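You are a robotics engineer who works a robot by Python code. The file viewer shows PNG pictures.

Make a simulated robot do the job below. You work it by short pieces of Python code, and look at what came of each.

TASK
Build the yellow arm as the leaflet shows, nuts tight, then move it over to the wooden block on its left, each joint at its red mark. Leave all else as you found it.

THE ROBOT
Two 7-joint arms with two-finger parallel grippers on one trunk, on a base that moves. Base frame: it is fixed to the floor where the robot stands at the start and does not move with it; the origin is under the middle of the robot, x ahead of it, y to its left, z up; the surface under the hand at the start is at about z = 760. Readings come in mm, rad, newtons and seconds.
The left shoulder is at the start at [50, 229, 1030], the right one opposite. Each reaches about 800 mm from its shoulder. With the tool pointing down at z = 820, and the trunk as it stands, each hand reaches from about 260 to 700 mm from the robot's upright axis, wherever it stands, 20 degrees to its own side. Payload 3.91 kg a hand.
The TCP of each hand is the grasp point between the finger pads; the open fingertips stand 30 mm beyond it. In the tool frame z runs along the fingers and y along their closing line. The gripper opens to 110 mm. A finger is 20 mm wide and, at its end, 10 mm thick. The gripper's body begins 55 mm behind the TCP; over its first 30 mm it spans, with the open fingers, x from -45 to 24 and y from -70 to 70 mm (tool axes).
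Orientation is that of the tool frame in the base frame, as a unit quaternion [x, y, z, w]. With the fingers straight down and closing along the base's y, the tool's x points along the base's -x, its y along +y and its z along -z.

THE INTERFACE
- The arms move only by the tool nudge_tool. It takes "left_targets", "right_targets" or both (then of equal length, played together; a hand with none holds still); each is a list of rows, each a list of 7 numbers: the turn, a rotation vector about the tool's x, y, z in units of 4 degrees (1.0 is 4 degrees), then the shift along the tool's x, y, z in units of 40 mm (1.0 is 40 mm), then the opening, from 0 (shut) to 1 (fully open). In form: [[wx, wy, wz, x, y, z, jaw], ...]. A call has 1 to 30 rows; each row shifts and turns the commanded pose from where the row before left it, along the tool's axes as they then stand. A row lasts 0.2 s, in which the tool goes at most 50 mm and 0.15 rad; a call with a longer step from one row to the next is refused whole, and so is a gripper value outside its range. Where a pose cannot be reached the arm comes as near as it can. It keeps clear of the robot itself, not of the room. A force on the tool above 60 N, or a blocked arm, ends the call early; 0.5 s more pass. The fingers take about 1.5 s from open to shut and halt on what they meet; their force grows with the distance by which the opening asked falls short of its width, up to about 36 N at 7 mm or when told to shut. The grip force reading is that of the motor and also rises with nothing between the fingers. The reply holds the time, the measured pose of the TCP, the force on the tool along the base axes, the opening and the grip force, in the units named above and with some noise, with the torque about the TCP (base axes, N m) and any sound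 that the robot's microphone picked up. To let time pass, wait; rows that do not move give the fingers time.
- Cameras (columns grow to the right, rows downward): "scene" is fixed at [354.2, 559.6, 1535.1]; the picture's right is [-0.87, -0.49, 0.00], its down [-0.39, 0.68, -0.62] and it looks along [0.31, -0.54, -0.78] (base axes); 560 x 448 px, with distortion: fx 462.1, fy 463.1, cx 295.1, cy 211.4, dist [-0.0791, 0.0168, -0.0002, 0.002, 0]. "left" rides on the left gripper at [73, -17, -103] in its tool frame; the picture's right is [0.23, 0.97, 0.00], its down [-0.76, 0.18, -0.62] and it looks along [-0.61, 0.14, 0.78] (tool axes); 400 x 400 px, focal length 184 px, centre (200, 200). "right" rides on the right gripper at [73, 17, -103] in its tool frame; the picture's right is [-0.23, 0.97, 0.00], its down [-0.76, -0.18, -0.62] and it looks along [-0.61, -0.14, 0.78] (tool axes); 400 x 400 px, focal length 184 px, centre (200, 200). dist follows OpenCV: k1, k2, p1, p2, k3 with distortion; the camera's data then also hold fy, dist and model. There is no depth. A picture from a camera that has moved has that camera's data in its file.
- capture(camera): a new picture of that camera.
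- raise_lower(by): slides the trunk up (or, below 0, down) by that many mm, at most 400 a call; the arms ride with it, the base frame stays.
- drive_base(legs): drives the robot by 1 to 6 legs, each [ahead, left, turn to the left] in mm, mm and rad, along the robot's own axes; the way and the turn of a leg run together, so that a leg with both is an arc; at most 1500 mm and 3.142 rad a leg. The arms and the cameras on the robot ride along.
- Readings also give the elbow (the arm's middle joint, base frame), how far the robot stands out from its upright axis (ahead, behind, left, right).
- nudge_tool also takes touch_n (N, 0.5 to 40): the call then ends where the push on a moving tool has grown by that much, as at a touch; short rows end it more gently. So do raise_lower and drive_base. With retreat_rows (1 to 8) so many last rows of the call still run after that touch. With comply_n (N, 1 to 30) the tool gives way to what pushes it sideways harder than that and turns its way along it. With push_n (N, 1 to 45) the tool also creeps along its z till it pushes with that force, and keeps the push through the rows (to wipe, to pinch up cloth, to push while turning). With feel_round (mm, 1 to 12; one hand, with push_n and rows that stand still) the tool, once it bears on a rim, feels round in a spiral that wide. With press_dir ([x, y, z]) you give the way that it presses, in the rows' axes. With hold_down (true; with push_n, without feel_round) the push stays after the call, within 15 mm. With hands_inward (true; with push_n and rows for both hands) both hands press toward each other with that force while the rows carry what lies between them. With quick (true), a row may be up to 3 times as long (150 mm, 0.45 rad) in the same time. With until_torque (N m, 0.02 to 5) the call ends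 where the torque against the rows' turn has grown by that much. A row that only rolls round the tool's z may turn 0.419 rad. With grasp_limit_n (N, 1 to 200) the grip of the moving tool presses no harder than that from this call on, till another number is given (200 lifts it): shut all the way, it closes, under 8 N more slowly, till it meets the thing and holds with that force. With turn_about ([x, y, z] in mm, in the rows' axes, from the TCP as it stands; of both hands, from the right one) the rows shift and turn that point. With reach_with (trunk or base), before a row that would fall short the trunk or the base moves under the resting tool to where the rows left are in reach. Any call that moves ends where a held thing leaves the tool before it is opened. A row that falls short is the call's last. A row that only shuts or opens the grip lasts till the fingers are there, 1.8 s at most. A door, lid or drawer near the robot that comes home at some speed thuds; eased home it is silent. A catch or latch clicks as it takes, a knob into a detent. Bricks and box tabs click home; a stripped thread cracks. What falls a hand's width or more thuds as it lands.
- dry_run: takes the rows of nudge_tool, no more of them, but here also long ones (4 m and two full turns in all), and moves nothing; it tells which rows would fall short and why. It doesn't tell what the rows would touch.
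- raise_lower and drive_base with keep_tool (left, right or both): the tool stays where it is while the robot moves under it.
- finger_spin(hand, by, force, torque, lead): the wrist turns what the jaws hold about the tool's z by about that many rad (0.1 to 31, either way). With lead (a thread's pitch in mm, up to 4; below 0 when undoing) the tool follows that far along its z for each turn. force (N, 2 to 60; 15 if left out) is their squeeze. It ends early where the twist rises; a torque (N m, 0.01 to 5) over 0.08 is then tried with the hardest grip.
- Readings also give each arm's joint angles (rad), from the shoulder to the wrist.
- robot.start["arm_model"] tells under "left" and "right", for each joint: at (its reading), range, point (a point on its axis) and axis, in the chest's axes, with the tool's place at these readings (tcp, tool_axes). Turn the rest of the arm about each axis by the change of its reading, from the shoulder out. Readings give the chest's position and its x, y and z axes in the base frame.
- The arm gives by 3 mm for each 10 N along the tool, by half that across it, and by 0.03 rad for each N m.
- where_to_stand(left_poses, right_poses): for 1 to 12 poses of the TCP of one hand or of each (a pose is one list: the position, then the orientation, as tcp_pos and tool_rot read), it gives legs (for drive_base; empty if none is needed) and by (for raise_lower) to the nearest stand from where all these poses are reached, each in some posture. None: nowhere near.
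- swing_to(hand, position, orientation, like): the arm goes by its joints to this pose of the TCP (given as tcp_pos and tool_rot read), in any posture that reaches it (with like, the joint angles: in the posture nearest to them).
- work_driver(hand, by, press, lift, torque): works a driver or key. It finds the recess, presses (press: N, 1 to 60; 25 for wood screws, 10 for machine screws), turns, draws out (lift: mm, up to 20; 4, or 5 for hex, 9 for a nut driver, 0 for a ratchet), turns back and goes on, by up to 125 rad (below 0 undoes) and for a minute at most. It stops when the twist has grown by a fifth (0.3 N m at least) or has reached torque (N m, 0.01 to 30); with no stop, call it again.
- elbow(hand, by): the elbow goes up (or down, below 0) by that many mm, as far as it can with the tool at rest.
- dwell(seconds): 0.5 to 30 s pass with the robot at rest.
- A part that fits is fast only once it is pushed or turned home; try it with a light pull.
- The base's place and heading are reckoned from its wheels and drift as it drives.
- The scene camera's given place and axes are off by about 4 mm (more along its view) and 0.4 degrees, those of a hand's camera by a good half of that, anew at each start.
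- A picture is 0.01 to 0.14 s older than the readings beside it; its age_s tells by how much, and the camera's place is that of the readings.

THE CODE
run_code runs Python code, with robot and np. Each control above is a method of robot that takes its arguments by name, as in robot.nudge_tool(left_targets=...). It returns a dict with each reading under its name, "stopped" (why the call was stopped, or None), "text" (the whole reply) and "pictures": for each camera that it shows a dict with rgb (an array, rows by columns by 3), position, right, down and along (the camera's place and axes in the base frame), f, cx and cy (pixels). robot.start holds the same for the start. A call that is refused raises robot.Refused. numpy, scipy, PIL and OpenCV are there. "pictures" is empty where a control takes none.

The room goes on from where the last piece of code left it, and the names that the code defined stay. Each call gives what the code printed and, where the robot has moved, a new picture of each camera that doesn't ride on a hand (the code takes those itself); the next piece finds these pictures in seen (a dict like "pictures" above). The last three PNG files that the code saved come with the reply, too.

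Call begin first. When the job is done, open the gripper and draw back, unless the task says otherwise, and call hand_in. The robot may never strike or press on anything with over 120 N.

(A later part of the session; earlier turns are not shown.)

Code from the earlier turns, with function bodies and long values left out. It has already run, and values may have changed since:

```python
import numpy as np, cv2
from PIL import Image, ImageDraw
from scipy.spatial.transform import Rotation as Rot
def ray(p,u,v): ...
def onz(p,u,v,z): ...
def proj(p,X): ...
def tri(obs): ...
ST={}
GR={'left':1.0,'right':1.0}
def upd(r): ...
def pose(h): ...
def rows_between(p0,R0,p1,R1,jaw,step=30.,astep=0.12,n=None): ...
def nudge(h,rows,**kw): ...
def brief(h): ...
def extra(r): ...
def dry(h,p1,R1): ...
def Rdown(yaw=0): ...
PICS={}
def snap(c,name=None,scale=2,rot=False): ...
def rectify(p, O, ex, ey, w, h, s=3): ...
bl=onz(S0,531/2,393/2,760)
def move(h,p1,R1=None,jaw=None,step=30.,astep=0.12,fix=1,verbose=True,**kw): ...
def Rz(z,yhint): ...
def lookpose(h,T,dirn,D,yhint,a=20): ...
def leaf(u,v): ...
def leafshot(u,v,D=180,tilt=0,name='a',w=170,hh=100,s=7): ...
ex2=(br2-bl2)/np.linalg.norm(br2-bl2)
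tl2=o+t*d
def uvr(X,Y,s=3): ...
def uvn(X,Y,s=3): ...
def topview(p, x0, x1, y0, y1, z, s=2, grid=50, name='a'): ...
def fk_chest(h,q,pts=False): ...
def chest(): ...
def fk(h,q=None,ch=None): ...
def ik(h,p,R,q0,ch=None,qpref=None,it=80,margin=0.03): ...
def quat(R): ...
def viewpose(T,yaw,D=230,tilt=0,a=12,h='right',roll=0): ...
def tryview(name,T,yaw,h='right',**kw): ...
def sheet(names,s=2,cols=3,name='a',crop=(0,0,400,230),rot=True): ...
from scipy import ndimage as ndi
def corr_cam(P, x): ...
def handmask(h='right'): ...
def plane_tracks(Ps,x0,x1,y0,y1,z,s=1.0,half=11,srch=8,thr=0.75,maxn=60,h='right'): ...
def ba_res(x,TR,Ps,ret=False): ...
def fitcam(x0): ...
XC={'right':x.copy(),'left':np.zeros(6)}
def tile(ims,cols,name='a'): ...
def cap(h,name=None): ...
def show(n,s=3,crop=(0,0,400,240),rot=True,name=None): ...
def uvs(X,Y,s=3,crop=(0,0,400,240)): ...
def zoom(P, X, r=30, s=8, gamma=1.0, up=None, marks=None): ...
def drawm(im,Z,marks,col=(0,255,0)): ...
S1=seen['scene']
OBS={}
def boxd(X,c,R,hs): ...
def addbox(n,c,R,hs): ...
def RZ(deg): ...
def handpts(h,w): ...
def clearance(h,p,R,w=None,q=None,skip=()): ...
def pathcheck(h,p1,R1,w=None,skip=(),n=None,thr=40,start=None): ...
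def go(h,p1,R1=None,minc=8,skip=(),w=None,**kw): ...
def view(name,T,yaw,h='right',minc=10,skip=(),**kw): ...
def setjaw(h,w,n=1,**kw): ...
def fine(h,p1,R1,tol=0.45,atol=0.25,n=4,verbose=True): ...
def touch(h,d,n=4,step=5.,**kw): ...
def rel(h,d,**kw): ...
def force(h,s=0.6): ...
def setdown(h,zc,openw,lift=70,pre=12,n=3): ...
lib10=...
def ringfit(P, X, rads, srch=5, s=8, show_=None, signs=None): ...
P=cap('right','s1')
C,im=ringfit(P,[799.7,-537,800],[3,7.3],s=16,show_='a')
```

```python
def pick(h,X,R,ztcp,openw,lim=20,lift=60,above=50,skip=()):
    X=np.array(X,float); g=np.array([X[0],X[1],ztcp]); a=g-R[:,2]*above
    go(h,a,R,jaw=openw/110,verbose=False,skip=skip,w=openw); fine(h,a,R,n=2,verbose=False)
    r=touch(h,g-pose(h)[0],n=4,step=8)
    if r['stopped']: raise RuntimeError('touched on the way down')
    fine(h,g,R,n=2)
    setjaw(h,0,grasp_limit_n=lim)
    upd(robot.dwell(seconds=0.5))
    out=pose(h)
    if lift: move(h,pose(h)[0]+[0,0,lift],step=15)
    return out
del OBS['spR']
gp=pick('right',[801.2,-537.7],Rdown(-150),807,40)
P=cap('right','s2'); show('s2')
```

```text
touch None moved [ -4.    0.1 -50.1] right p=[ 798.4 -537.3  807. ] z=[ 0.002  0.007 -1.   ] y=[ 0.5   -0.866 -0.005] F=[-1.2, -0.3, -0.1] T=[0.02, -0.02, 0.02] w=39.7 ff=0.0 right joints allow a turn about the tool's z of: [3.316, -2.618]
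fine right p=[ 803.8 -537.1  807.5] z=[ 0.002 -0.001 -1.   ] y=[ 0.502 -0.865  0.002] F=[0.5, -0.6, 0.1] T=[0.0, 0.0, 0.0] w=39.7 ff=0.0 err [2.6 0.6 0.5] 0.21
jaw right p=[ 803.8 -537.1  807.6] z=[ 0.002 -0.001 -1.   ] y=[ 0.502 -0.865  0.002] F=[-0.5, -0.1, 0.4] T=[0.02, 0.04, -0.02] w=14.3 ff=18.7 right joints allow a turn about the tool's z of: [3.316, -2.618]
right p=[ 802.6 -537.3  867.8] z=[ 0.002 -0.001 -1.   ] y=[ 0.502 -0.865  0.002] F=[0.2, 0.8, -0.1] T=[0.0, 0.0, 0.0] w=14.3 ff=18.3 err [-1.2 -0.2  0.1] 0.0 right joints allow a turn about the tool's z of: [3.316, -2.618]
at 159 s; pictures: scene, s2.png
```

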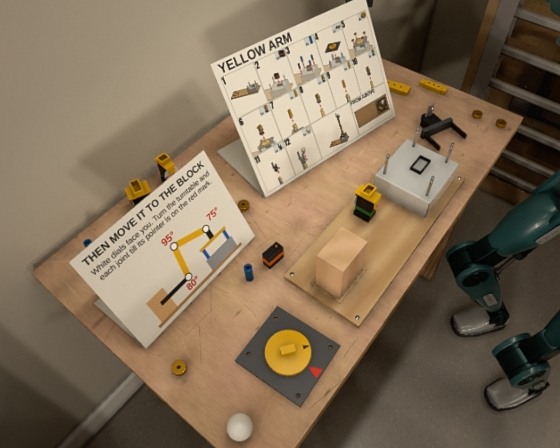

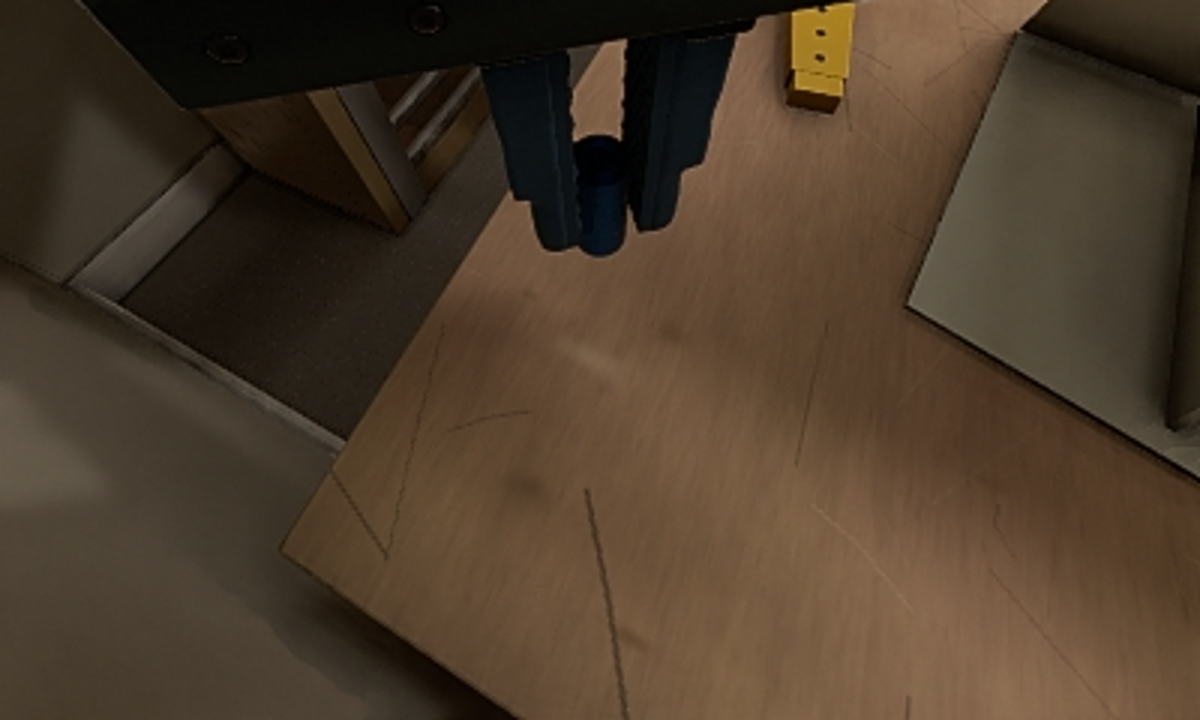

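```python
go('right',[700,-545,960],Rdown(-150),verbose=False)
go('right',[540,-480,960],Rdown(-150),verbose=False)
go('right',[500,-250,960],Rdown(-150),verbose=False)
p0,R0=pose('right')
def rep(tag):
    p,R=pose('right'); print(tag,np.round(R0.T@(p-p0),1),np.round(np.degrees(Rot.from_matrix(R0.T@R).as_rotvec()),2),ST['chest position'],ST['right_joint angles'])
j=GR['right']
def row(d,w=(0,0,0)): return [float(a/4) for a in w]+[float(a/40) for a in d]+[j]
for d in ([10,0,0],[-10,0,0],[0,10,0],[0,-10,0],[0,0,-10],[0,0,10],[3,0,0],[-3,0,0],[0,3,0],[0,-3,0]):
    nudge('right',[row(d),row([0,0,0]),row(-np.array(d))]); rep(str(d))
upd(robot.dwell(seconds=2)); rep('dwell')
for d in ([0,0,-10],[0,0,-10],[0,0,10]):
    nudge('right',[row(d),row([0,0,0])]+[row(-np.array(d)/10)]*10); rep('slow'+str(d))
```

```text
[10, 0, 0] [ 0.1 -0.1  0.2] [-0.03  0.11 -0.14] [64.0, -263.4, 1131.2] [1.466, 1.354, -1.379, 2.32, -1.527, 1.651, 1.206]
[-10, 0, 0] [1.2 1.1 0.3] [-0.   -0.   -0.14] [64.0, -263.3, 1131.2] [1.459, 1.358, -1.375, 2.32, -1.527, 1.651, 1.203]
[0, 10, 0] [ 0.1 -0.6 -1.2] [-0.   -0.   -0.14] [64.0, -263.2, 1131.2] [1.456, 1.353, -1.368, 2.32, -1.527, 1.655, 1.204]
[0, -10, 0] [-0.3  0.9 -0.3] [ 0.11  0.03 -0.14] [64.0, -263.6, 1131.2] [1.449, 1.356, -1.363, 2.318, -1.527, 1.653, 1.201]
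[0, 0, -10] [ 1.4  0.6 -0.6] [-0.03  0.11 -0.14] [64.0, -263.3, 1131.2] [1.445, 1.354, -1.356, 2.318, -1.527, 1.656, 1.201]
[0, 0, 10] [ 1.4  1.2 -1.7] [-0.   -0.   -0.14] [64.0, -263.3, 1131.2] [1.44, 1.358, -1.351, 2.318, -1.527, 1.658, 1.197]
[3, 0, 0] [ 1.1  0.3 -1.7] [-0.   -0.   -0.14] [64.0, -263.4, 1131.2] [1.436, 1.354, -1.349, 2.318, -1.529, 1.656, 1.201]
[-3, 0, 0] [ 1.2  0.3 -1.7] [-0.   -0.   -0.14] [64.1, -263.3, 1131.2] [1.435, 1.354, -1.347, 2.318, -1.529, 1.658, 1.201]
[0, 3, 0] [ 1.2  0.3 -1.5] [-0.   -0.   -0.14] [64.0, -263.2, 1131.2] [1.433, 1.354, -1.347, 2.318, -1.531, 1.658, 1.201]
[0, -3, 0] [ 1.8 -0.5 -1.1] [-0.   -0.   -0.14] [64.0, -263.4, 1131.2] [1.431, 1.353, -1.346, 2.314, -1.531, 1.656, 1.199]
dwell [ 1.8 -0.7 -1.1] [-0.   -0.   -0.14] [64.0, -263.3, 1131.2] [1.431, 1.353, -1.346, 2.314, -1.531, 1.658, 1.199]
slow[0, 0, -10] [ 1.2  0.3 -0.9] [-0.   -0.   -0.14] [64.0, -263.3, 1131.2] [1.429, 1.353, -1.339, 2.318, -1.529, 1.66, 1.203]
slow[0, 0, -10] [ 2.2  2.1 -0.7] [-0.   -0.   -0.14] [64.0, -263.3, 1131.2] [1.422, 1.356, -1.335, 2.318, -1.532, 1.658, 1.199]
slow[0, 0, 10] [ 1.1 -0.3  0.3] [-0.   -0.   -0.14] [64.0, -263.3, 1131.2] [1.417, 1.353, -1.328, 2.318, -1.531, 1.662, 1.203]
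at 183 s; pictures: scene
```

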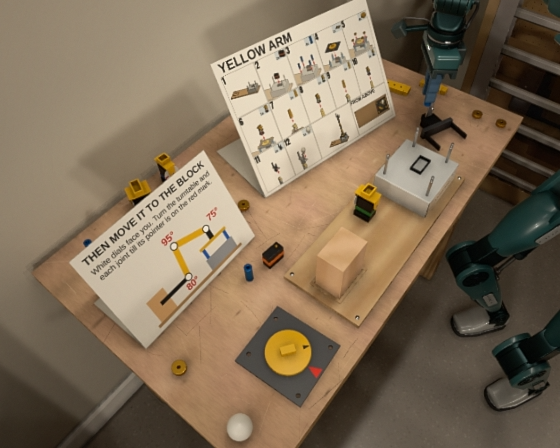

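```python
lib11=r'''
CM={}
def resetcmd(h,var=1.0):
    p,R=pose(h); CM[h]=dict(p=p,R=R,vp=0.7*var,vr=0.05*var)
def cmd(h):
    if h not in CM: resetcmd(h)
    p,R=pose(h)
    if np.linalg.norm(p-CM[h]['p'])>12 or Rot.from_matrix(R.T@CM[h]['R']).magnitude()>0.06: resetcmd(h)
    return CM[h]['p'].copy(),CM[h]['R'].copy()
def nudge(h,rows,**kw):
    p,R=cmd(h); p0=p.copy(); c=CM[h]
    r=upd(robot.nudge_tool(**{h+'_targets':rows},**kw))
    for w in rows:
        p=p+R@(np.array(w[3:6])*40); R=R@Rot.from_rotvec(np.array(w[:3])*np.radians(4)).as_matrix()
    pm,Rm=pose(h)
    special=any(k in kw for k in('push_n','comply_n','turn_about','feel_round','until_torque','reach_with'))
    if r['stopped'] or special or 'out of reach' in r['text']:
        resetcmd(h); 
        if not special and 'out of reach' not in r['text'] and np.allclose([w[:3] for w in rows],0,atol=0.02): CM[h]['R']=R; CM[h]['vr']=c['vr']
        return r
    c['p'],c['R']=p,R; d=np.linalg.norm(p-p0)
    c['vp']+=d*d*c['vr']*3e-4*2+0.01; c['vr']+=0.001
    if np.linalg.norm(ST[h+'_contact_force'])<3 and (d>1 or any(abs(x)>0.05 for w in rows for x in w[:3])):
        if np.linalg.norm(pm-p)>5: c['vp']+=10
        k=c['vp']/(c['vp']+0.7); c['p']=p+k*(pm-p); c['vp']*=1-k
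        k=c['vr']/(c['vr']+0.05); c['R']=R@Rot.from_rotvec(k*Rot.from_matrix(R.T@Rm).as_rotvec()).as_matrix(); c['vr']*=1-k
    return r
def extra(r):
    keys=('t:','left_','right_','trunk travel','robot x','stands out','chest ','right joints allow','left joints allow','stopped in row')
    return ' | '.join(l for l in r['text'].split('\n') if not l.startswith(keys))
def move(h,p1,R1=None,jaw=None,step=30.,astep=0.12,verbose=True,**kw):
    p0,R0=cmd(h); p1=np.array(p1,float)
    if R1 is None: R1=R0
    if jaw is not None: GR[h]=jaw
    rows=rows_between(p0,R0,p1,R1,GR[h],step,astep)
    for i in range(0,len(rows),30):
        r=nudge(h,rows[i:i+30],**kw); e=extra(r)
        if r['stopped']: print('STOPPED',r['stopped'],e); print(brief(h)); return r
    p,R=pose(h)
    if verbose or e: print(brief(h),'err',np.round(p-p1,1),round(np.degrees(Rot.from_matrix(R.T@R1).magnitude()),2),e)
    return r
def fine(h,p1,R1,n=2,verbose=True,**kw):
    p1=np.array(p1,float)
    for i in range(n):
        p,R=cmd(h)
        if np.linalg.norm(p-p1)<0.3 and np.degrees(Rot.from_matrix(R.T@R1).magnitude())<0.12: break
        r=nudge(h,rows_between(p,R,p1,R1,GR[h],step=10)+[[0,0,0,0,0,0,GR[h]]])
        if r['stopped']: print('STOP',r['stopped']); break
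    p,R=pose(h)
    if verbose: print('fine',brief(h),'err',np.round(p-p1,1),round(np.degrees(Rot.from_matrix(R.T@R1).magnitude()),2))
def touch(h,d,n=4,step=5.,**kw):
    p,R=cmd(h); pm=pose(h)[0]; d=np.array(d,float)
    rows=rows_between(p,R,p+d,R,GR[h],step=max(step,np.linalg.norm(d)/30+1e-6))
    r=nudge(h,rows,touch_n=n,**kw); print('touch',(r['stopped'] or 'none')[:60],'moved',np.round(pose(h)[0]-pm,1),brief(h),extra(r)); return r
def rel(h,d,**kw):
    p,R=cmd(h); return move(h,p+np.array(d,float),R,**kw)
def go(h,p1,R1=None,minc=8,skip=(),w=None,**kw):
    if R1 is None: R1=cmd(h)[1]
    c,q=pathcheck(h,p1,R1,w=w,skip=skip)
    if any(v[0]<minc for v in c.values()): raise RuntimeError(f'too close {c}')
    t=dry(h,p1,R1)
    if 'every row' not in t: raise RuntimeError(t)
    r=move(h,p1,R1,**kw)
    if c and kw.get('verbose',True): print('   near',c)
    if r['stopped']: raise RuntimeError('stopped')
    return r
def setdown(h,zc,openw,lift=70,pre=10,n=3):
    p,R=cmd(h)
    if p[2]>zc+pre: go(h,[p[0],p[1],zc+pre],R,step=20,verbose=False)
    r=touch(h,[0,0,-(pre+8)],n=n,step=1.5)
    if not r['stopped']: raise RuntimeError('no touch')
    setjaw(h,openw)
    rel(h,[0,0,lift],step=15)
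def pick(h,X,R,ztcp,openw,lim=20,lift=60,above=50,skip=(),minc=8):
    X=np.array(X,float); g=np.array([X[0],X[1],ztcp]); a=g-R[:,2]*above
    go(h,a,R,jaw=openw/110,verbose=False,skip=skip,w=openw,minc=minc); fine(h,a,R,verbose=False)
    c,_=pathcheck(h,g,R,skip=tuple(skip)+('table',))
    if any(v[0]<minc for v in c.values()): raise RuntimeError(f'too close {c}')
    r=touch(h,g-cmd(h)[0],n=4,step=8)
    if r['stopped']: raise RuntimeError('touched on the way down')
    fine(h,g,R,n=1)
    setjaw(h,0,grasp_limit_n=lim)
    upd(robot.dwell(seconds=0.5))
    out=cmd(h)
    if lift: rel(h,[0,0,lift],step=15)
    return out
def drive(legs,**kw):
    r=upd(robot.drive_base(legs=legs,**kw)); CM.clear(); print('drive',r['stopped'],r['robot x, y, heading'],r['stands out'],extra(r)); return r
def lift_trunk(by,**kw):
    r=upd(robot.raise_lower(by=by,**kw)); CM.clear(); print('trunk',r['stopped'],r['chest position'],extra(r)); return r
'''
open('lib11.py','w').write(lib11); exec(lib11)
go('right',[590,-160,930],Rdown(-97))
setdown('right',807,40,lift=100)
addbox('sp1',[*pose('right')[0][:2],780],RZ(0),[8,8,20])
P=cap('right','s3'); show('s3')
```

```text
right p=[ 589.8 -160.8  931. ] z=[-0.    -0.003 -1.   ] y=[ 0.992 -0.128  0.   ] F=[-0.3, -0.2, -0.4] T=[-0.03, -0.01, -0.01] w=14.3 ff=18.0 err [-0.2 -0.8  1. ] 0.41 
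   near {'base': (39, 'finger', np.float64(0.57))}
Traceback (most recent call last):
  File "code37", line 95, in <module>
    setdown('right',807,40,lift=100)
    ~~~~~~~^^^^^^^^^^^^^^^^^^^^^^^^^
RuntimeError: too close {'table': (27, 'finger', np.float64(1.0)), 'base': (-3, 'body', np.float64(1.0))}
at 185 s; pictures: scene
```

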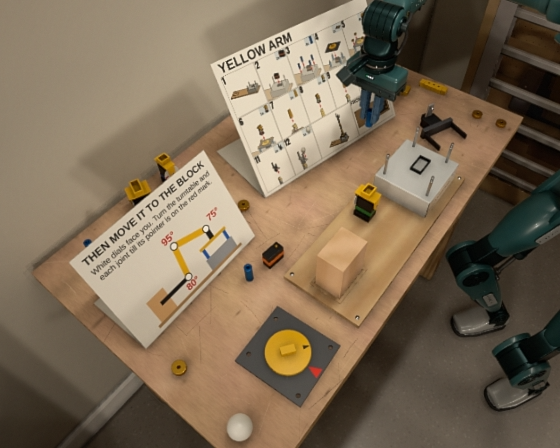

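```python
go('right',[598,-160,930],Rdown(-187))
setdown('right',807,40,lift=100)
addbox('sp1',[*pose('right')[0][:2],780],RZ(0),[8,8,20])
P=cap('right','s3'); show('s3')
```

```text
right p=[ 600.1 -160.4  929.2] z=[-0.002  0.    -1.   ] y=[-0.12  -0.993  0.   ] F=[0.2, -0.7, -0.8] T=[0.0, 0.01, 0.0] w=14.3 ff=18.4 err [ 2.1 -0.4 -0.8] 0.17 
touch stopped in row 9 (right hand): the force on the tool changed moved [-1.3  0.5 -9.1] right p=[ 598.7 -161.   807.3] z=[-0.    -0.002 -1.   ] y=[-0.118 -0.993  0.002] F=[-0.3, -1.5, 0.8] T=[0.0, 0.02, -0.01] w=14.3 ff=18.5 
jaw right p=[ 598.7 -161.   807.3] z=[-0.    -0.002 -1.   ] y=[-0.118 -0.993  0.002] F=[-0.6, 0.6, 0.3] T=[-0.02, -0.05, 0.03] w=40.3 ff=0.1 
right p=[ 599.3 -160.5  909.6] z=[-0.    -0.002 -1.   ] y=[-0.118 -0.993  0.002] F=[0.7, -0.3, -0.3] T=[-0.02, -0.03, 0.0] w=40.3 ff=0.1 err [0.6 0.5 2.3] 0.17
at 195 s; pictures: scene, s3.png
```

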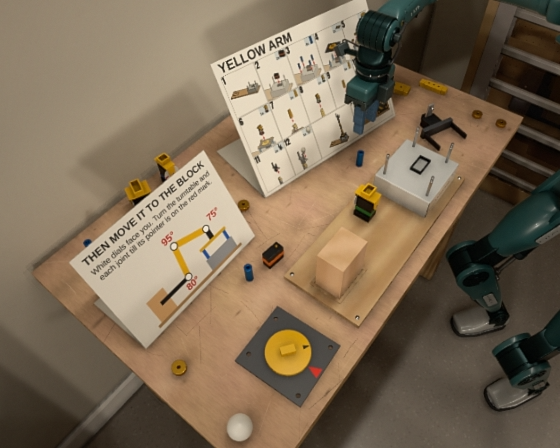

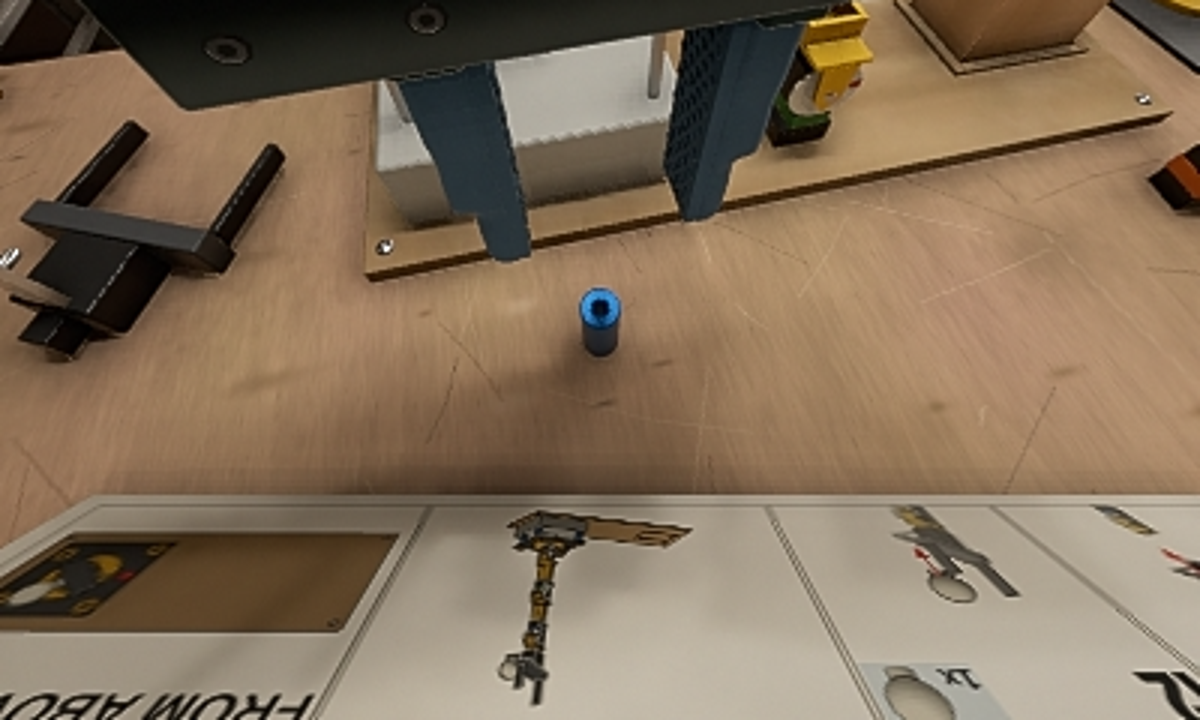

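```python
go('right',[560,-200,1020],Rdown(-150),verbose=False)
p,R=pose('left')
R1=Rdown(95)@Rot.from_euler('y',-45,degrees=True).as_matrix()
go('left',p+[0,90,60],R1)
P=cap('left','lb'); show('lb')
```

```text
left p=[  88.5  222.8 1139.6] z=[-0.065  0.705 -0.707] y=[-0.996 -0.091  0.001] F=[0.3, -0.8, 0.0] T=[0.01, 0.03, -0.02] w=109.9 ff=0.0 err [ 1.  -0.2  2.7] 0.2
at 199 s; pictures: scene, lb.png
```

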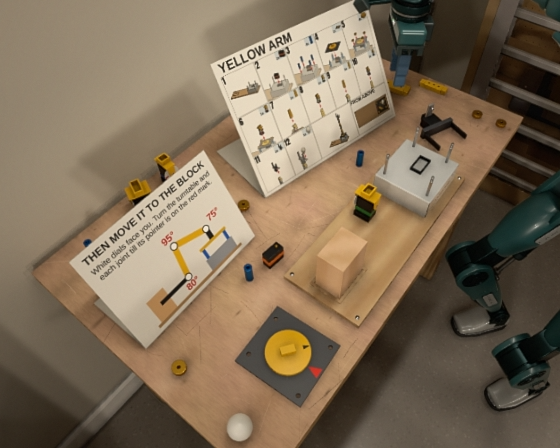

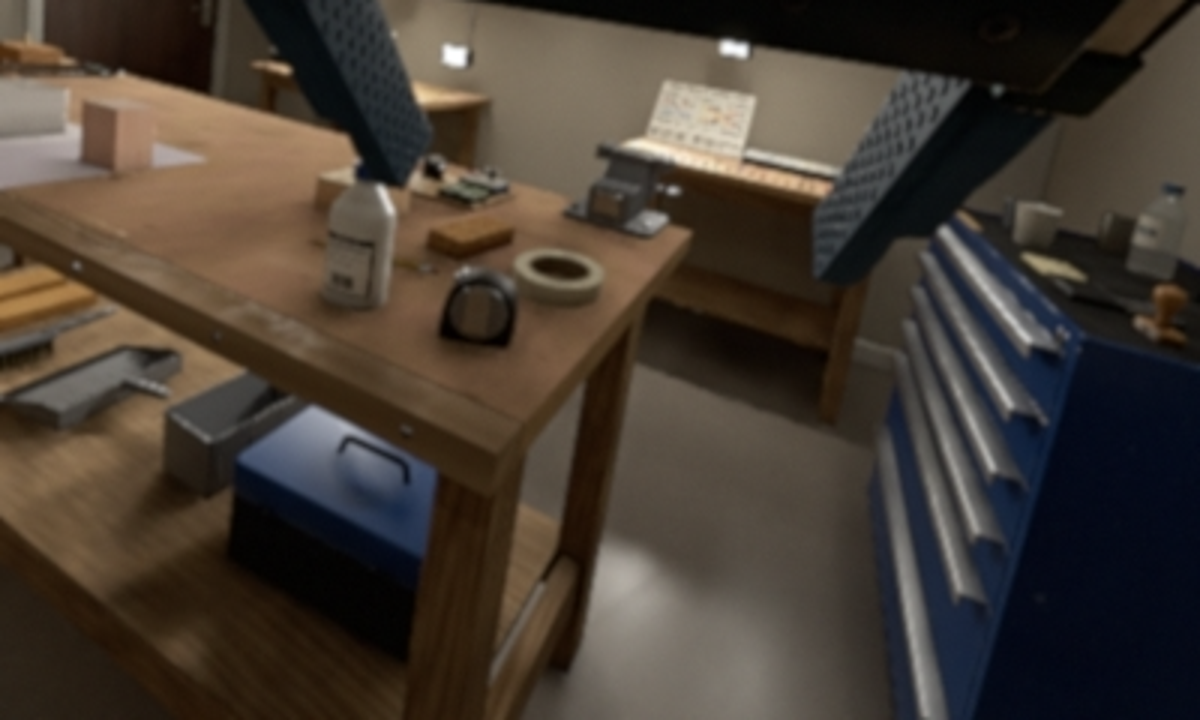

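```python
P=PICS['lb']
print('corner',*tri([(P,*uvs(520,425)),(corr_cam(PICS['r5'],XC['right']),*uvr(1047,425))]))
for z in (850,900):
    print(z,'corner',onz(P,*uvs(520,425),z),'far corner',onz(P,*uvs(690,230),z),'edge',onz(P,*uvs(0,195),z),'bottle base',onz(P,*uvs(357,297),z))
    b=onz(P,*uvs(357,297),z); o,d=ray(P,*uvs(372,160)); t=((b-o)[:2]@d[:2])/(d[:2]@d[:2]); print('bottle top',o+t*d)
print('leg floor',onz(P,*uvs(565,665),0),'chest top corner',onz(P,*uvs(1080,340),900))
print(ST['left_elbow'],ST['left_joint angles'])
for pp in ([[970,320,810]],[[950,184,835]],[[975,100,835]]):
  for tilt in (0,15,25):
    R=Rdown(0)@Rot.from_euler('y',-tilt,degrees=True).as_matrix()
    r=robot.where_to_stand(right_poses=[p+quat(R) for p in pp]); print(pp,tilt,r['text'].replace('\n',' ; '))
```

```text
corner [ 12.413 445.037 876.336] [10.95, 10.95]
850 corner [  1.586 496.192 850.   ] far corner [  84.696 1136.672  850.   ] edge [-764.365  589.412  850.   ] bottle base [-236.244  602.842  850.   ]
bottle top [-236.655  602.552 1004.731]
900 corner [ 20.496 432.13  900.   ] far corner [ 90.141 968.838 900.   ] edge [-621.354  510.246  900.   ] bottle base [-178.8  521.5  900. ]
bottle top [-179.145  521.257 1029.661]
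leg floor [  10.719 1013.546    0.   ] chest top corner [585.752 888.761 900.   ]
[-173.6, 206.2, 1233.6] [2.405, 1.14, -1.852, 2.381, -1.724, 2.018, -1.234]
[[970, 320, 810]] 0 legs: [[450.0, 300.0, 0.0], [0.0, 0.0, 0.524]] ; by: -100.0
[[970, 320, 810]] 15 legs: [[450.0, 300.0, 0.0], [0.0, 0.0, 0.524]] ; by: -100.0
[[970, 320, 810]] 25 legs: [[450.0, 300.0, 0.0], [0.0, 0.0, 0.524]] ; by: -100.0
[[950, 184, 835]] 0 legs: [[450.0, 300.0, 0.0], [0.0, 0.0, 0.262]] ; by: -100.0
[[950, 184, 835]] 15 legs: [[450.0, 300.0, 0.0], [0.0, 0.0, 0.262]] ; by: -100.0
[[950, 184, 835]] 25 legs: [[450.0, 300.0, 0.0]] ; by: -100.0
[[975, 100, 835]] 0 legs: [[450.0, 300.0, 0.0], [0.0, 0.0, 0.262]] ; by: -100.0
[[975, 100, 835]] 15 legs: [[450.0, 300.0, 0.0], [0.0, 0.0, 0.262]] ; by: -100.0
[[975, 100, 835]] 25 legs: [[450.0, 300.0, 0.0], [0.0, 0.0, 0.262]] ; by: -100.0
at 199 s; pictures: scene
```

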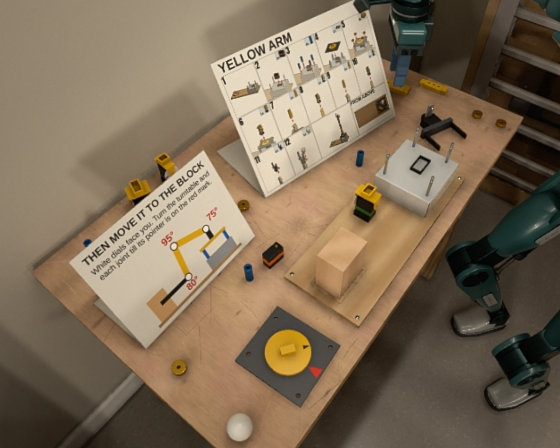

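```python
lib12=r'''
def legto(x,y,frm=None):
    rx,ry,rh=frm or ST['robot x, y, heading']
    d=Rot.from_euler('z',-rh).apply([x-rx,y-ry,0]); return [float(d[0]),float(d[1]),0.]
def turnto(deg): return [0.,0.,float(np.radians(deg)-ST['robot x, y, heading'][2])]
'''
open('lib12.py','w').write(lib12); exec(lib12)
addbox('bench',[-700,830,440],RZ(-7.4),[740,310,440])
addbox('bottle',[-215,570,940],RZ(0),[70,70,90])
drive([legto(100,200)])
drive([turnto(72)])
print(brief('left'),ST['left_elbow']);print(brief('right'),ST['right_elbow'])
```

```text
drive None [106.3, 195.2, 0.762] [495.0, 295.0, 563.0, 571.0] 
drive None [105.3, 193.5, 1.255] [495.0, 295.0, 563.0, 571.0] 
left p=[-104.7  636.2 1138.2] z=[-0.385  0.592 -0.708] y=[-0.839 -0.545  0.001] F=[0.0, 0.2, 0.3] T=[0.05, 0.01, -0.03] w=109.9 ff=0.0 [-330.0, 497.3, 1234.4]
right p=[ 511.5  484.  1020.4] z=[ 0.003  0.004 -1.   ] y=[ 0.849 -0.528  0.   ] F=[0.0, 1.0, 0.2] T=[0.0, 0.01, 0.0] w=40.3 ff=0.0 [639.7, 225.8, 1133.8]
at 204 s; pictures: scene
```

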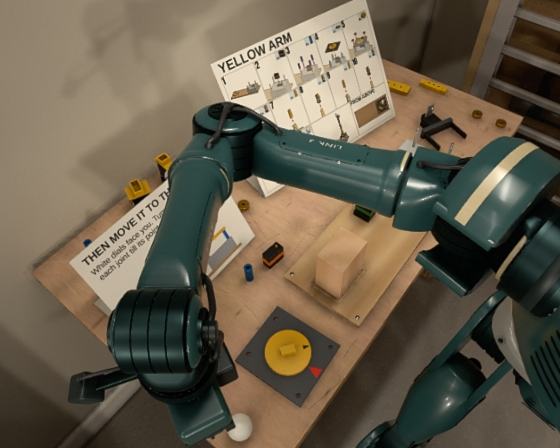

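```python
drive([legto(165,235)],touch_n=8)
go('right',[700,400,1020],Rdown(-60))
print(ST['right_joint angles'],ST['right_elbow'])
go('right',[850,250,1010],Rdown(-5)@Rot.from_euler('y',-10,degrees=True).as_matrix())
print(ST['right_joint angles'],ST['right_elbow'])
P=cap('right','f1'); show('f1')
```

```text
drive None [162.0, 236.9, 1.257] [495.0, 295.0, 564.0, 570.0] 
right p=[ 699.8  400.  1021.3] z=[-0.001  0.003 -1.   ] y=[0.867 0.498 0.001] F=[0.4, 0.6, -1.2] T=[-0.01, 0.0, 0.0] w=40.3 ff=0.1 err [-0.2  0.   1.3] 0.23 
[1.464, 1.655, -1.196, 1.977, -1.454, 1.812, -0.499] [686.6, 108.1, 1136.3]
right p=[ 848.4  250.8 1011.8] z=[ 0.171 -0.017 -0.985] y=[ 0.086  0.996 -0.003] F=[0.0, -0.2, -0.4] T=[0.04, 0.0, 0.06] w=40.3 ff=0.1 err [-1.6  0.8  1.8] 0.19 
[1.419, 1.993, -1.253, 1.707, -1.637, 1.656, -2.091] [637.4, 19.5, 1147.4]
at 211 s; pictures: scene, f1.png
```

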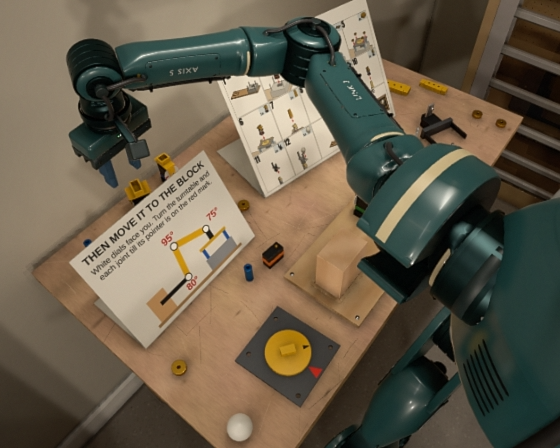

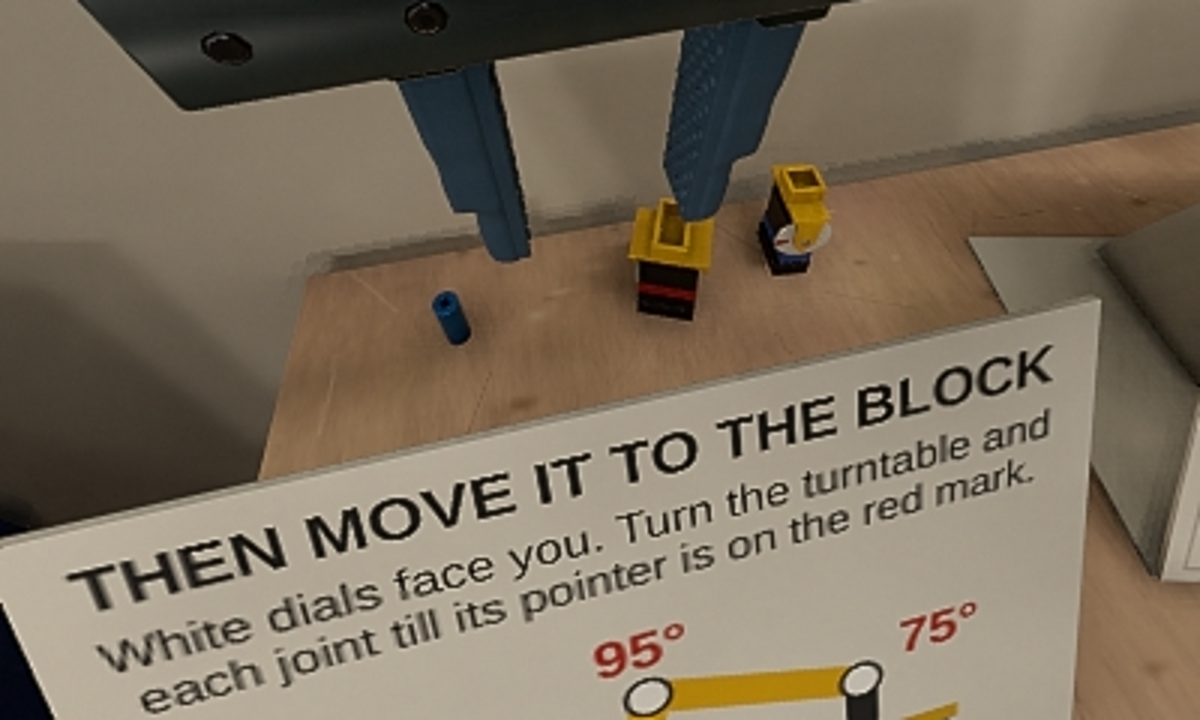

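```python
P=PICS['f1']
for k,(X,Y,z) in {'spacer top':(445,301,800),'table corner':(305,277,760),'far edge':(1190,127,760),'leaf2 tr':(1099,298,929),'leaf2 tl':(0,543,929),'leaf1 bl':(1163,580,760),'leaf1 foot':(968,238,760),'red top':(674,222,840),'blue top':(800,179,840),'wall shadow':(1190,112,760)}.items():
    print(k,onz(P,*uvs(X,Y),z))
print('old leaf2 tr',tl2+ex2*300,'tl',tl2,'leaf1 bl',bl)
go('right',[915,170,1000],Rdown(-88))
print(ST['right_joint angles'],ST['right_elbow'])
P=cap('right','f2'); show('f2')
topview(P,900,1020,60,240,840,s=6,grid=10)
```

```text
spacer top [958.252 323.758 800.   ]
table corner [1036.922  424.729  760.   ]
far edge [ 941.349 -297.4    760.   ]
leaf2 tr [803.808  96.789 929.   ]
leaf2 tl [841.111 421.614 929.   ]
leaf1 bl [730.446  25.143 760.   ]
leaf1 foot [911.257 -37.107 760.   ]
red top [939.488 184.408 840.   ]
blue top [944.057  98.156 840.   ]
wall shadow [ 954.835 -316.942  760.   ]
old leaf2 tr [811.257 108.915 929.32 ] tl [849.394 406.481 929.32 ] leaf1 bl [733.387  22.893 760.   ]
right p=[917.2 169.3 999.3] z=[ 0.003  0.003 -1.   ] y=[1.    0.025 0.003] F=[0.8, 0.5, -0.5] T=[0.0, 0.03, 0.03] w=40.3 ff=0.1 err [ 2.2 -0.7 -0.7] 0.59 
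[1.45, 1.923, -1.33, 1.196, -1.576, 1.702, -1.068] [651.9, 36.0, 1147.8]
at 214 s; pictures: scene, f2.png, a.png
```

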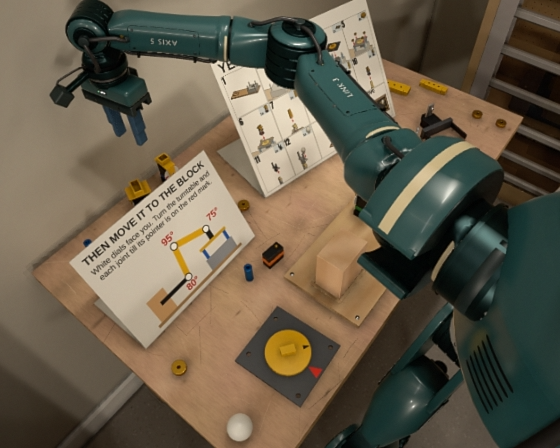

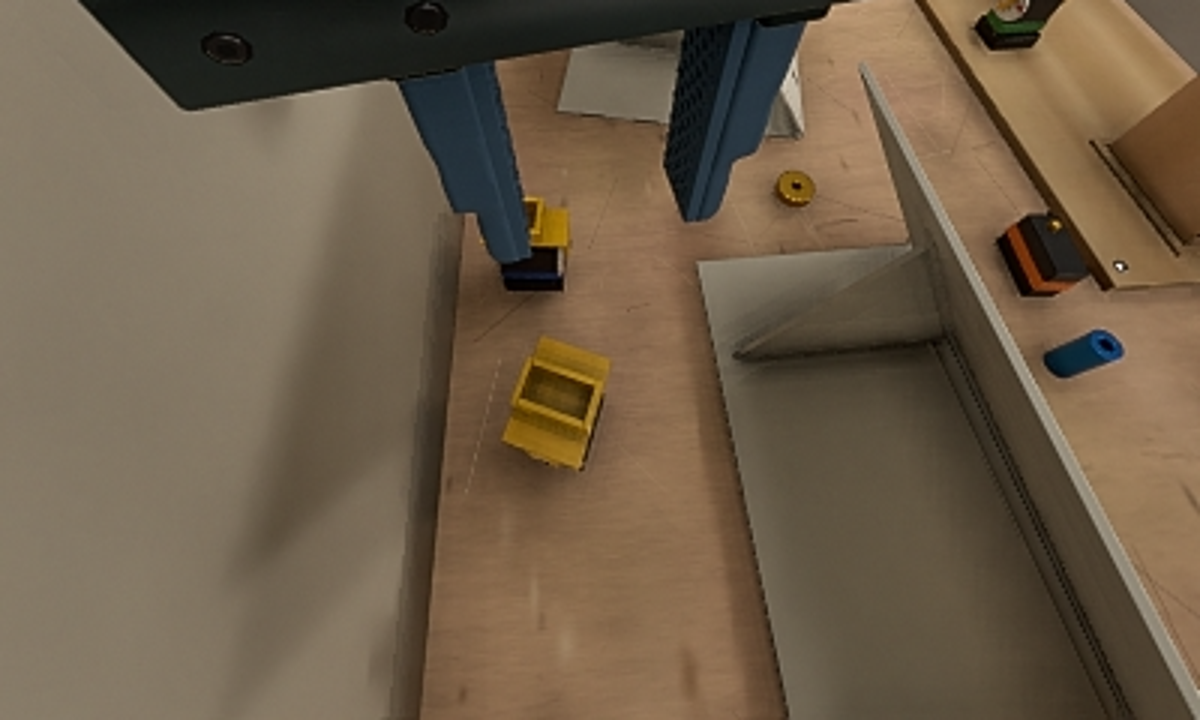

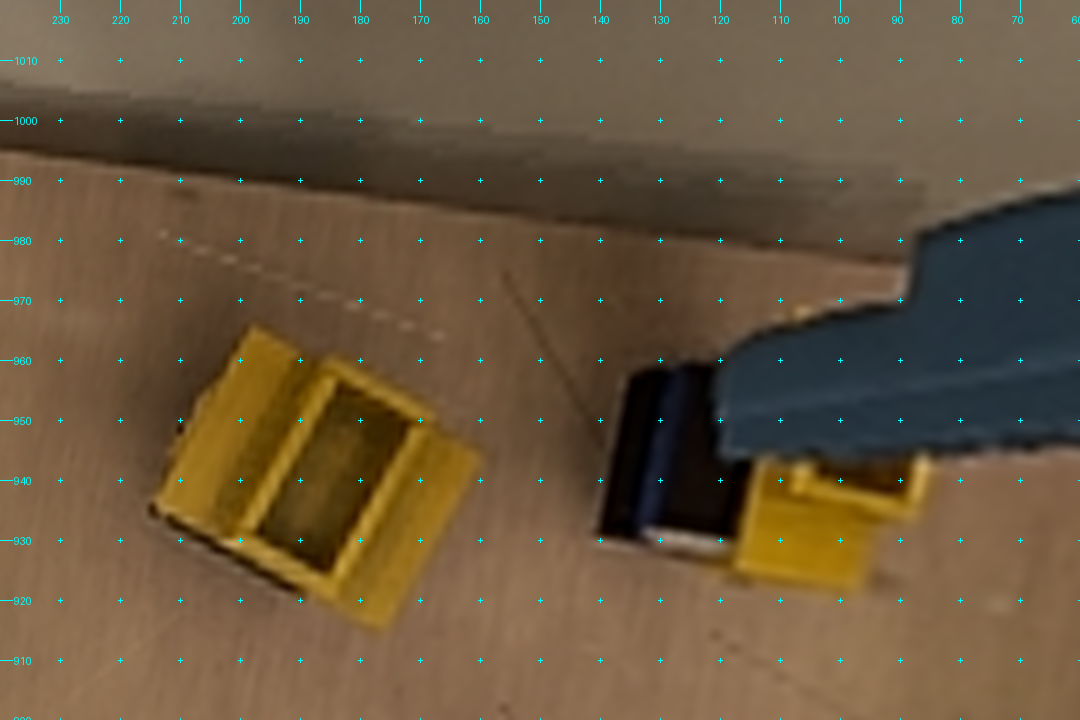

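```python
ims=[]
a=Image.fromarray(S1['rgb']).crop((30,350,170,448)).resize((700,490),Image.BICUBIC); ims.append(Image.fromarray((255*(np.array(a)/255.)**0.6).astype(np.uint8)))
a=show('g1').crop((640,150,1200,542)).resize((700,490),Image.BICUBIC); ims.append(Image.fromarray((255*(np.array(a)/255.)**0.6).astype(np.uint8)))
tile(ims,2)
```

```text
at 214 s; pictures: g1.png, a.png
```

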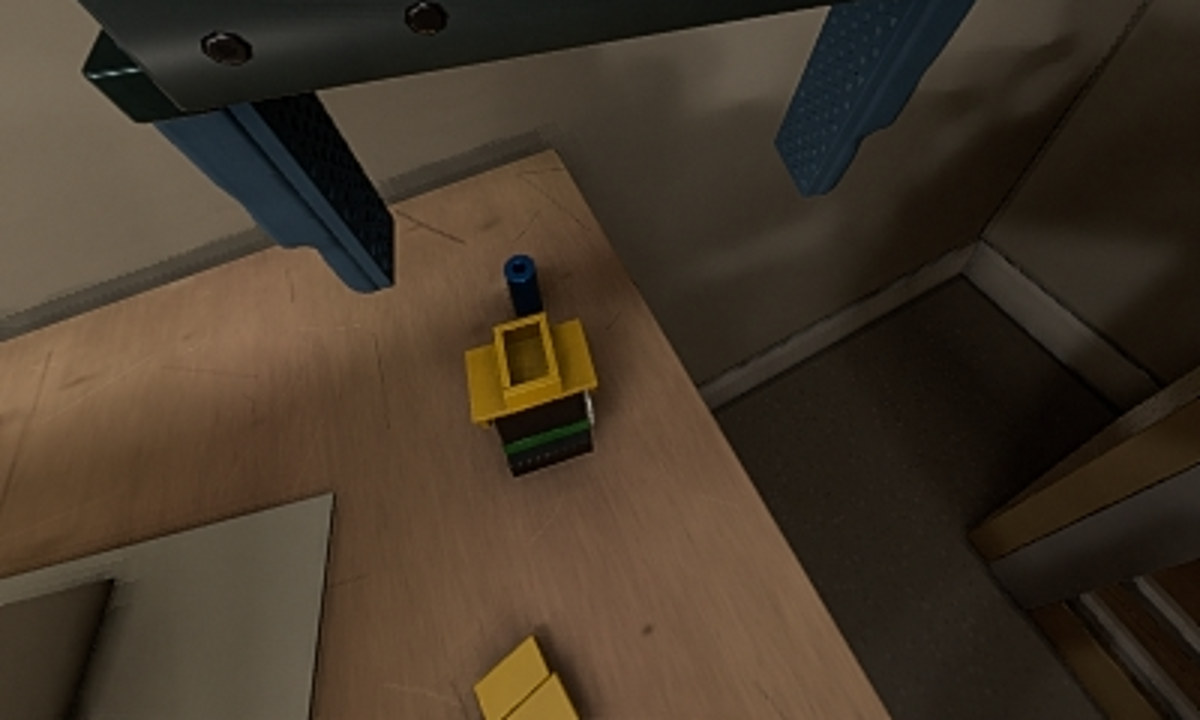

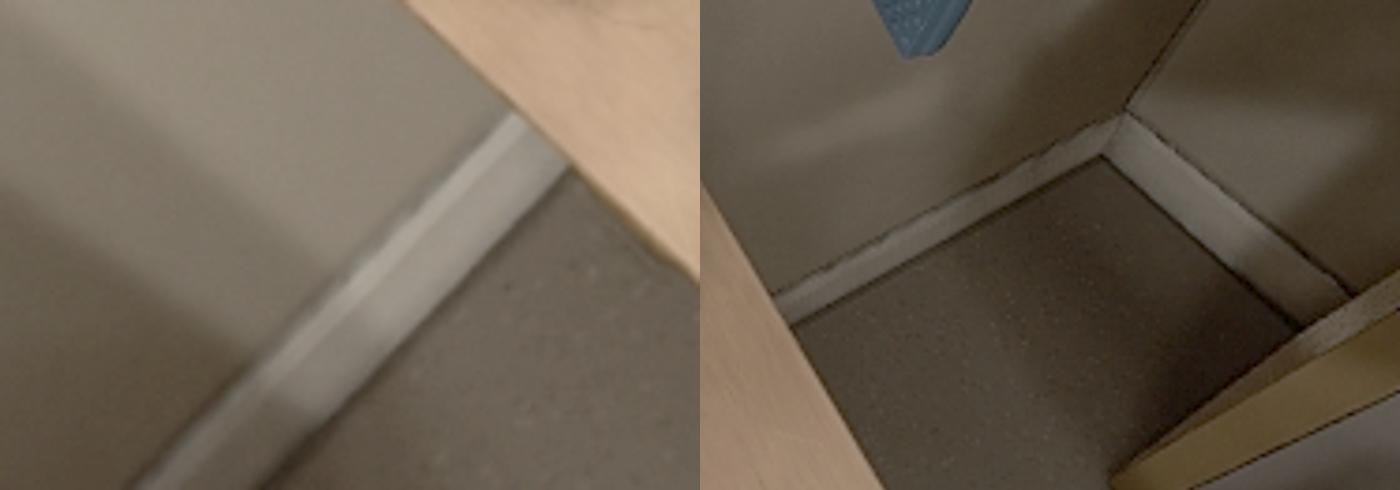

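```python
vv=RZ(-7.4)[:,0]
def v(X): return round(float(X@vv),1)
for X,Y in((570,163),(262,485)): Q=onz(S1,30+X/5-.5,350+Y/5-.5,0); print('floor scene',Q,v(Q))
for X,Y in((512,110),(135,485)): 
    for z in(80,100): Q=onz(S1,30+X/5-.5,350+Y/5-.5,z); print(' top scene',z,v(Q))
for X,Y in((712,410),(962,273)): Q=onz(PICS['g1'],*uvs(X,Y),0); print('floor g1',Q,v(Q))
for X,Y in((700,387),(982,238)):
    for z in(80,100): Q=onz(PICS['g1'],*uvs(X,Y),z); print(' top g1',z,v(Q))
print('table edge g1',v(onz(PICS['g1'],*uvs(553,150),760)),'scene',v(onz(S1,32,271,760)),'f1',v(np.array([1036.9,424.7,0])),v(np.array([941.3,-297.4,0])),'f2',v(onz(PICS['f2'],*uvs(440,480),760)))
print('red',v(np.array([940.7,184.2,0])),'blue',v(np.array([945,97,0])),'sp',v(np.array([958,324,0])),'leaf2',v(np.array([803.8,96.8,0])),v(np.array([841,421.6,0])))
print(*tri([(PICS['f1'],*uvs(1099,298)),(PICS['f2'],*uvs(863,64))]))
```

```text
floor scene [1035.659  383.509    0.   ] 977.6
floor scene [1071.508  640.086    0.   ] 980.1
 top scene 80 996.5
 top scene 100 986.6
 top scene 80 1003.6
 top scene 100 993.6
floor g1 [ 877.761 -833.849    0.   ] 977.8
floor g1 [  797.652 -1446.899     0.   ] 977.4
 top g1 80 995.7
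 top g1 100 989.5
 top g1 80 994.6
 top g1 100 988.4
table edge g1 970.8 scene 975.9 f1 973.6 971.8 f2 975.5
red 909.1 blue 924.6 sp 908.3 leaf2 784.6 779.7
[800.161 112.495 943.415] [0.47, 0.47]
at 214 s; pictures: none, as the robot has not moved
```

```python
addbox('wall',vv*(992+30)+[0,0,1000],RZ(-7.4),[30,2000,1000])
tr2=np.array([800.2,112.5,943.4]); b2=np.array([693,125,760.]); up2=(tr2-b2); up2-=ex2*(up2@ex2); H2=np.linalg.norm(up2); up2/=H2; nrm2=np.cross(ex2,up2)
addbox('leaf2',tr2-ex2*150-up2*H2/2,np.stack([ex2,up2,nrm2],1),[152,H2/2+2,3])
addbox('blue',[945,97,800],RZ(-10),[24,14,40])
addbox('spL',[958,324,780],RZ(0),[8,8,20])
Rr=Rdown(-29)@Rot.from_euler('y',-4,degrees=True).as_matrix()
go('right',[900,184,1000],Rr)
g=np.array([940.7,184.2,833])-Rr[:,2]*27
go('right',g-Rr[:,2]*35,Rr,jaw=45/110); fine('right',g-Rr[:,2]*35,Rr)
print(pathcheck('right',g,Rr)[0])
P=cap('right','f3'); show('f3')
topview(P,900,990,70,220,840,s=8,grid=10)
```

```text
right p=[900.4 184.2 999. ] z=[ 0.067 -0.038 -0.997] y=[ 0.485  0.875 -0.001] F=[-0.4, 0.3, -0.5] T=[0.01, -0.01, -0.03] w=40.3 ff=0.0 err [ 0.4  0.2 -1. ] 0.4 
   near {'wall': (25, 'body', np.float64(0.12))}
right p=[937.4 189.1 894.6] z=[ 0.064 -0.039 -0.997] y=[ 0.485  0.875 -0.003] F=[-0.2, 0.2, -0.1] T=[0.01, 0.0, 0.03] w=45.4 ff=0.0 err [ 0.5  2.8 -0.2] 0.36 
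   near {'wall': (22, 'body', np.float64(1.0))}
fine right p=[936.  187.3 895.5] z=[ 0.06  -0.03  -0.998] y=[0.484 0.875 0.003] F=[0.2, 0.6, 0.3] T=[0.0, 0.03, 0.01] w=45.4 ff=0.0 err [-0.9  1.   0.7] 0.22
{'leaf2': (22, 'cam', np.float64(1.0)), 'wall': (20, 'body', np.float64(1.0)), 'blue': (37, 'finger', np.float64(1.0))}
at 218 s; pictures: scene, f3.png, a.png
```

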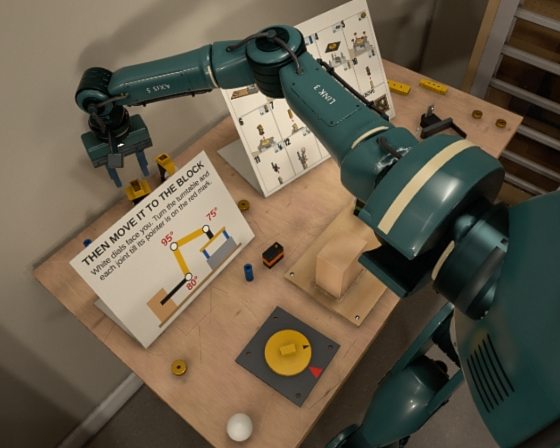

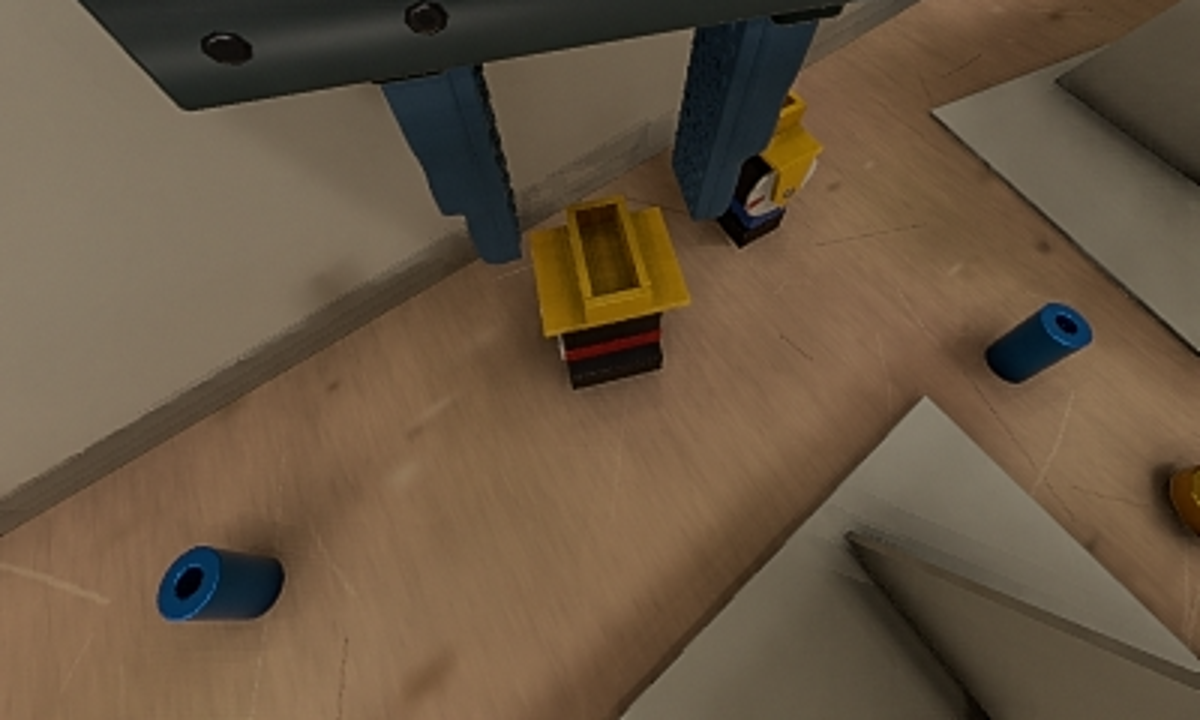

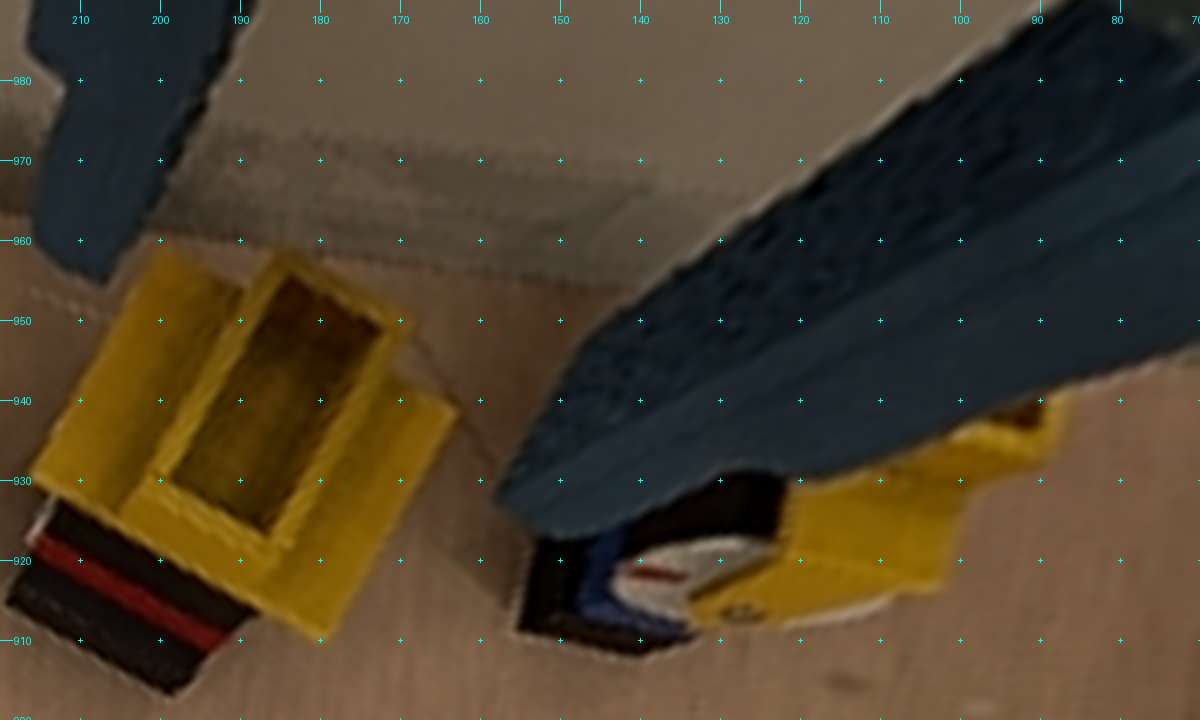

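```python
g=np.array([940,185,833.5])-Rr[:,2]*27
r=touch('right',g-cmd('right')[0],n=3,step=6)
if not r['stopped']:
    setjaw('right',0,grasp_limit_n=25); upd(robot.dwell(seconds=0.5)); gp=cmd('right'); print(gp[0])
    rel('right',[-8,0,40],step=12)
    P=cap('right','f4'); show('f4')
```

```text
touch none moved [  2.5  -2.2 -36.2] right p=[938.5 185.1 859.3] z=[ 0.061 -0.028 -0.998] y=[0.486 0.874 0.005] F=[0.2, -0.3, 0.8] T=[-0.01, 0.03, 0.0] w=45.4 ff=0.1 
jaw right p=[938.5 185.  859.3] z=[ 0.061 -0.028 -0.998] y=[0.486 0.874 0.005] F=[0.9, 0.8, -0.8] T=[-0.02, -0.02, 0.0] w=19.5 ff=22.3 
[938.391 185.702 860.14 ]
right p=[929.  183.9 900.6] z=[ 0.061 -0.028 -0.998] y=[0.486 0.874 0.005] F=[-0.6, -0.7, -1.3] T=[0.01, -0.02, 0.0] w=19.5 ff=22.8 err [-1.4 -1.8  0.5] 0.28
at 223 s; pictures: scene, f4.png
```

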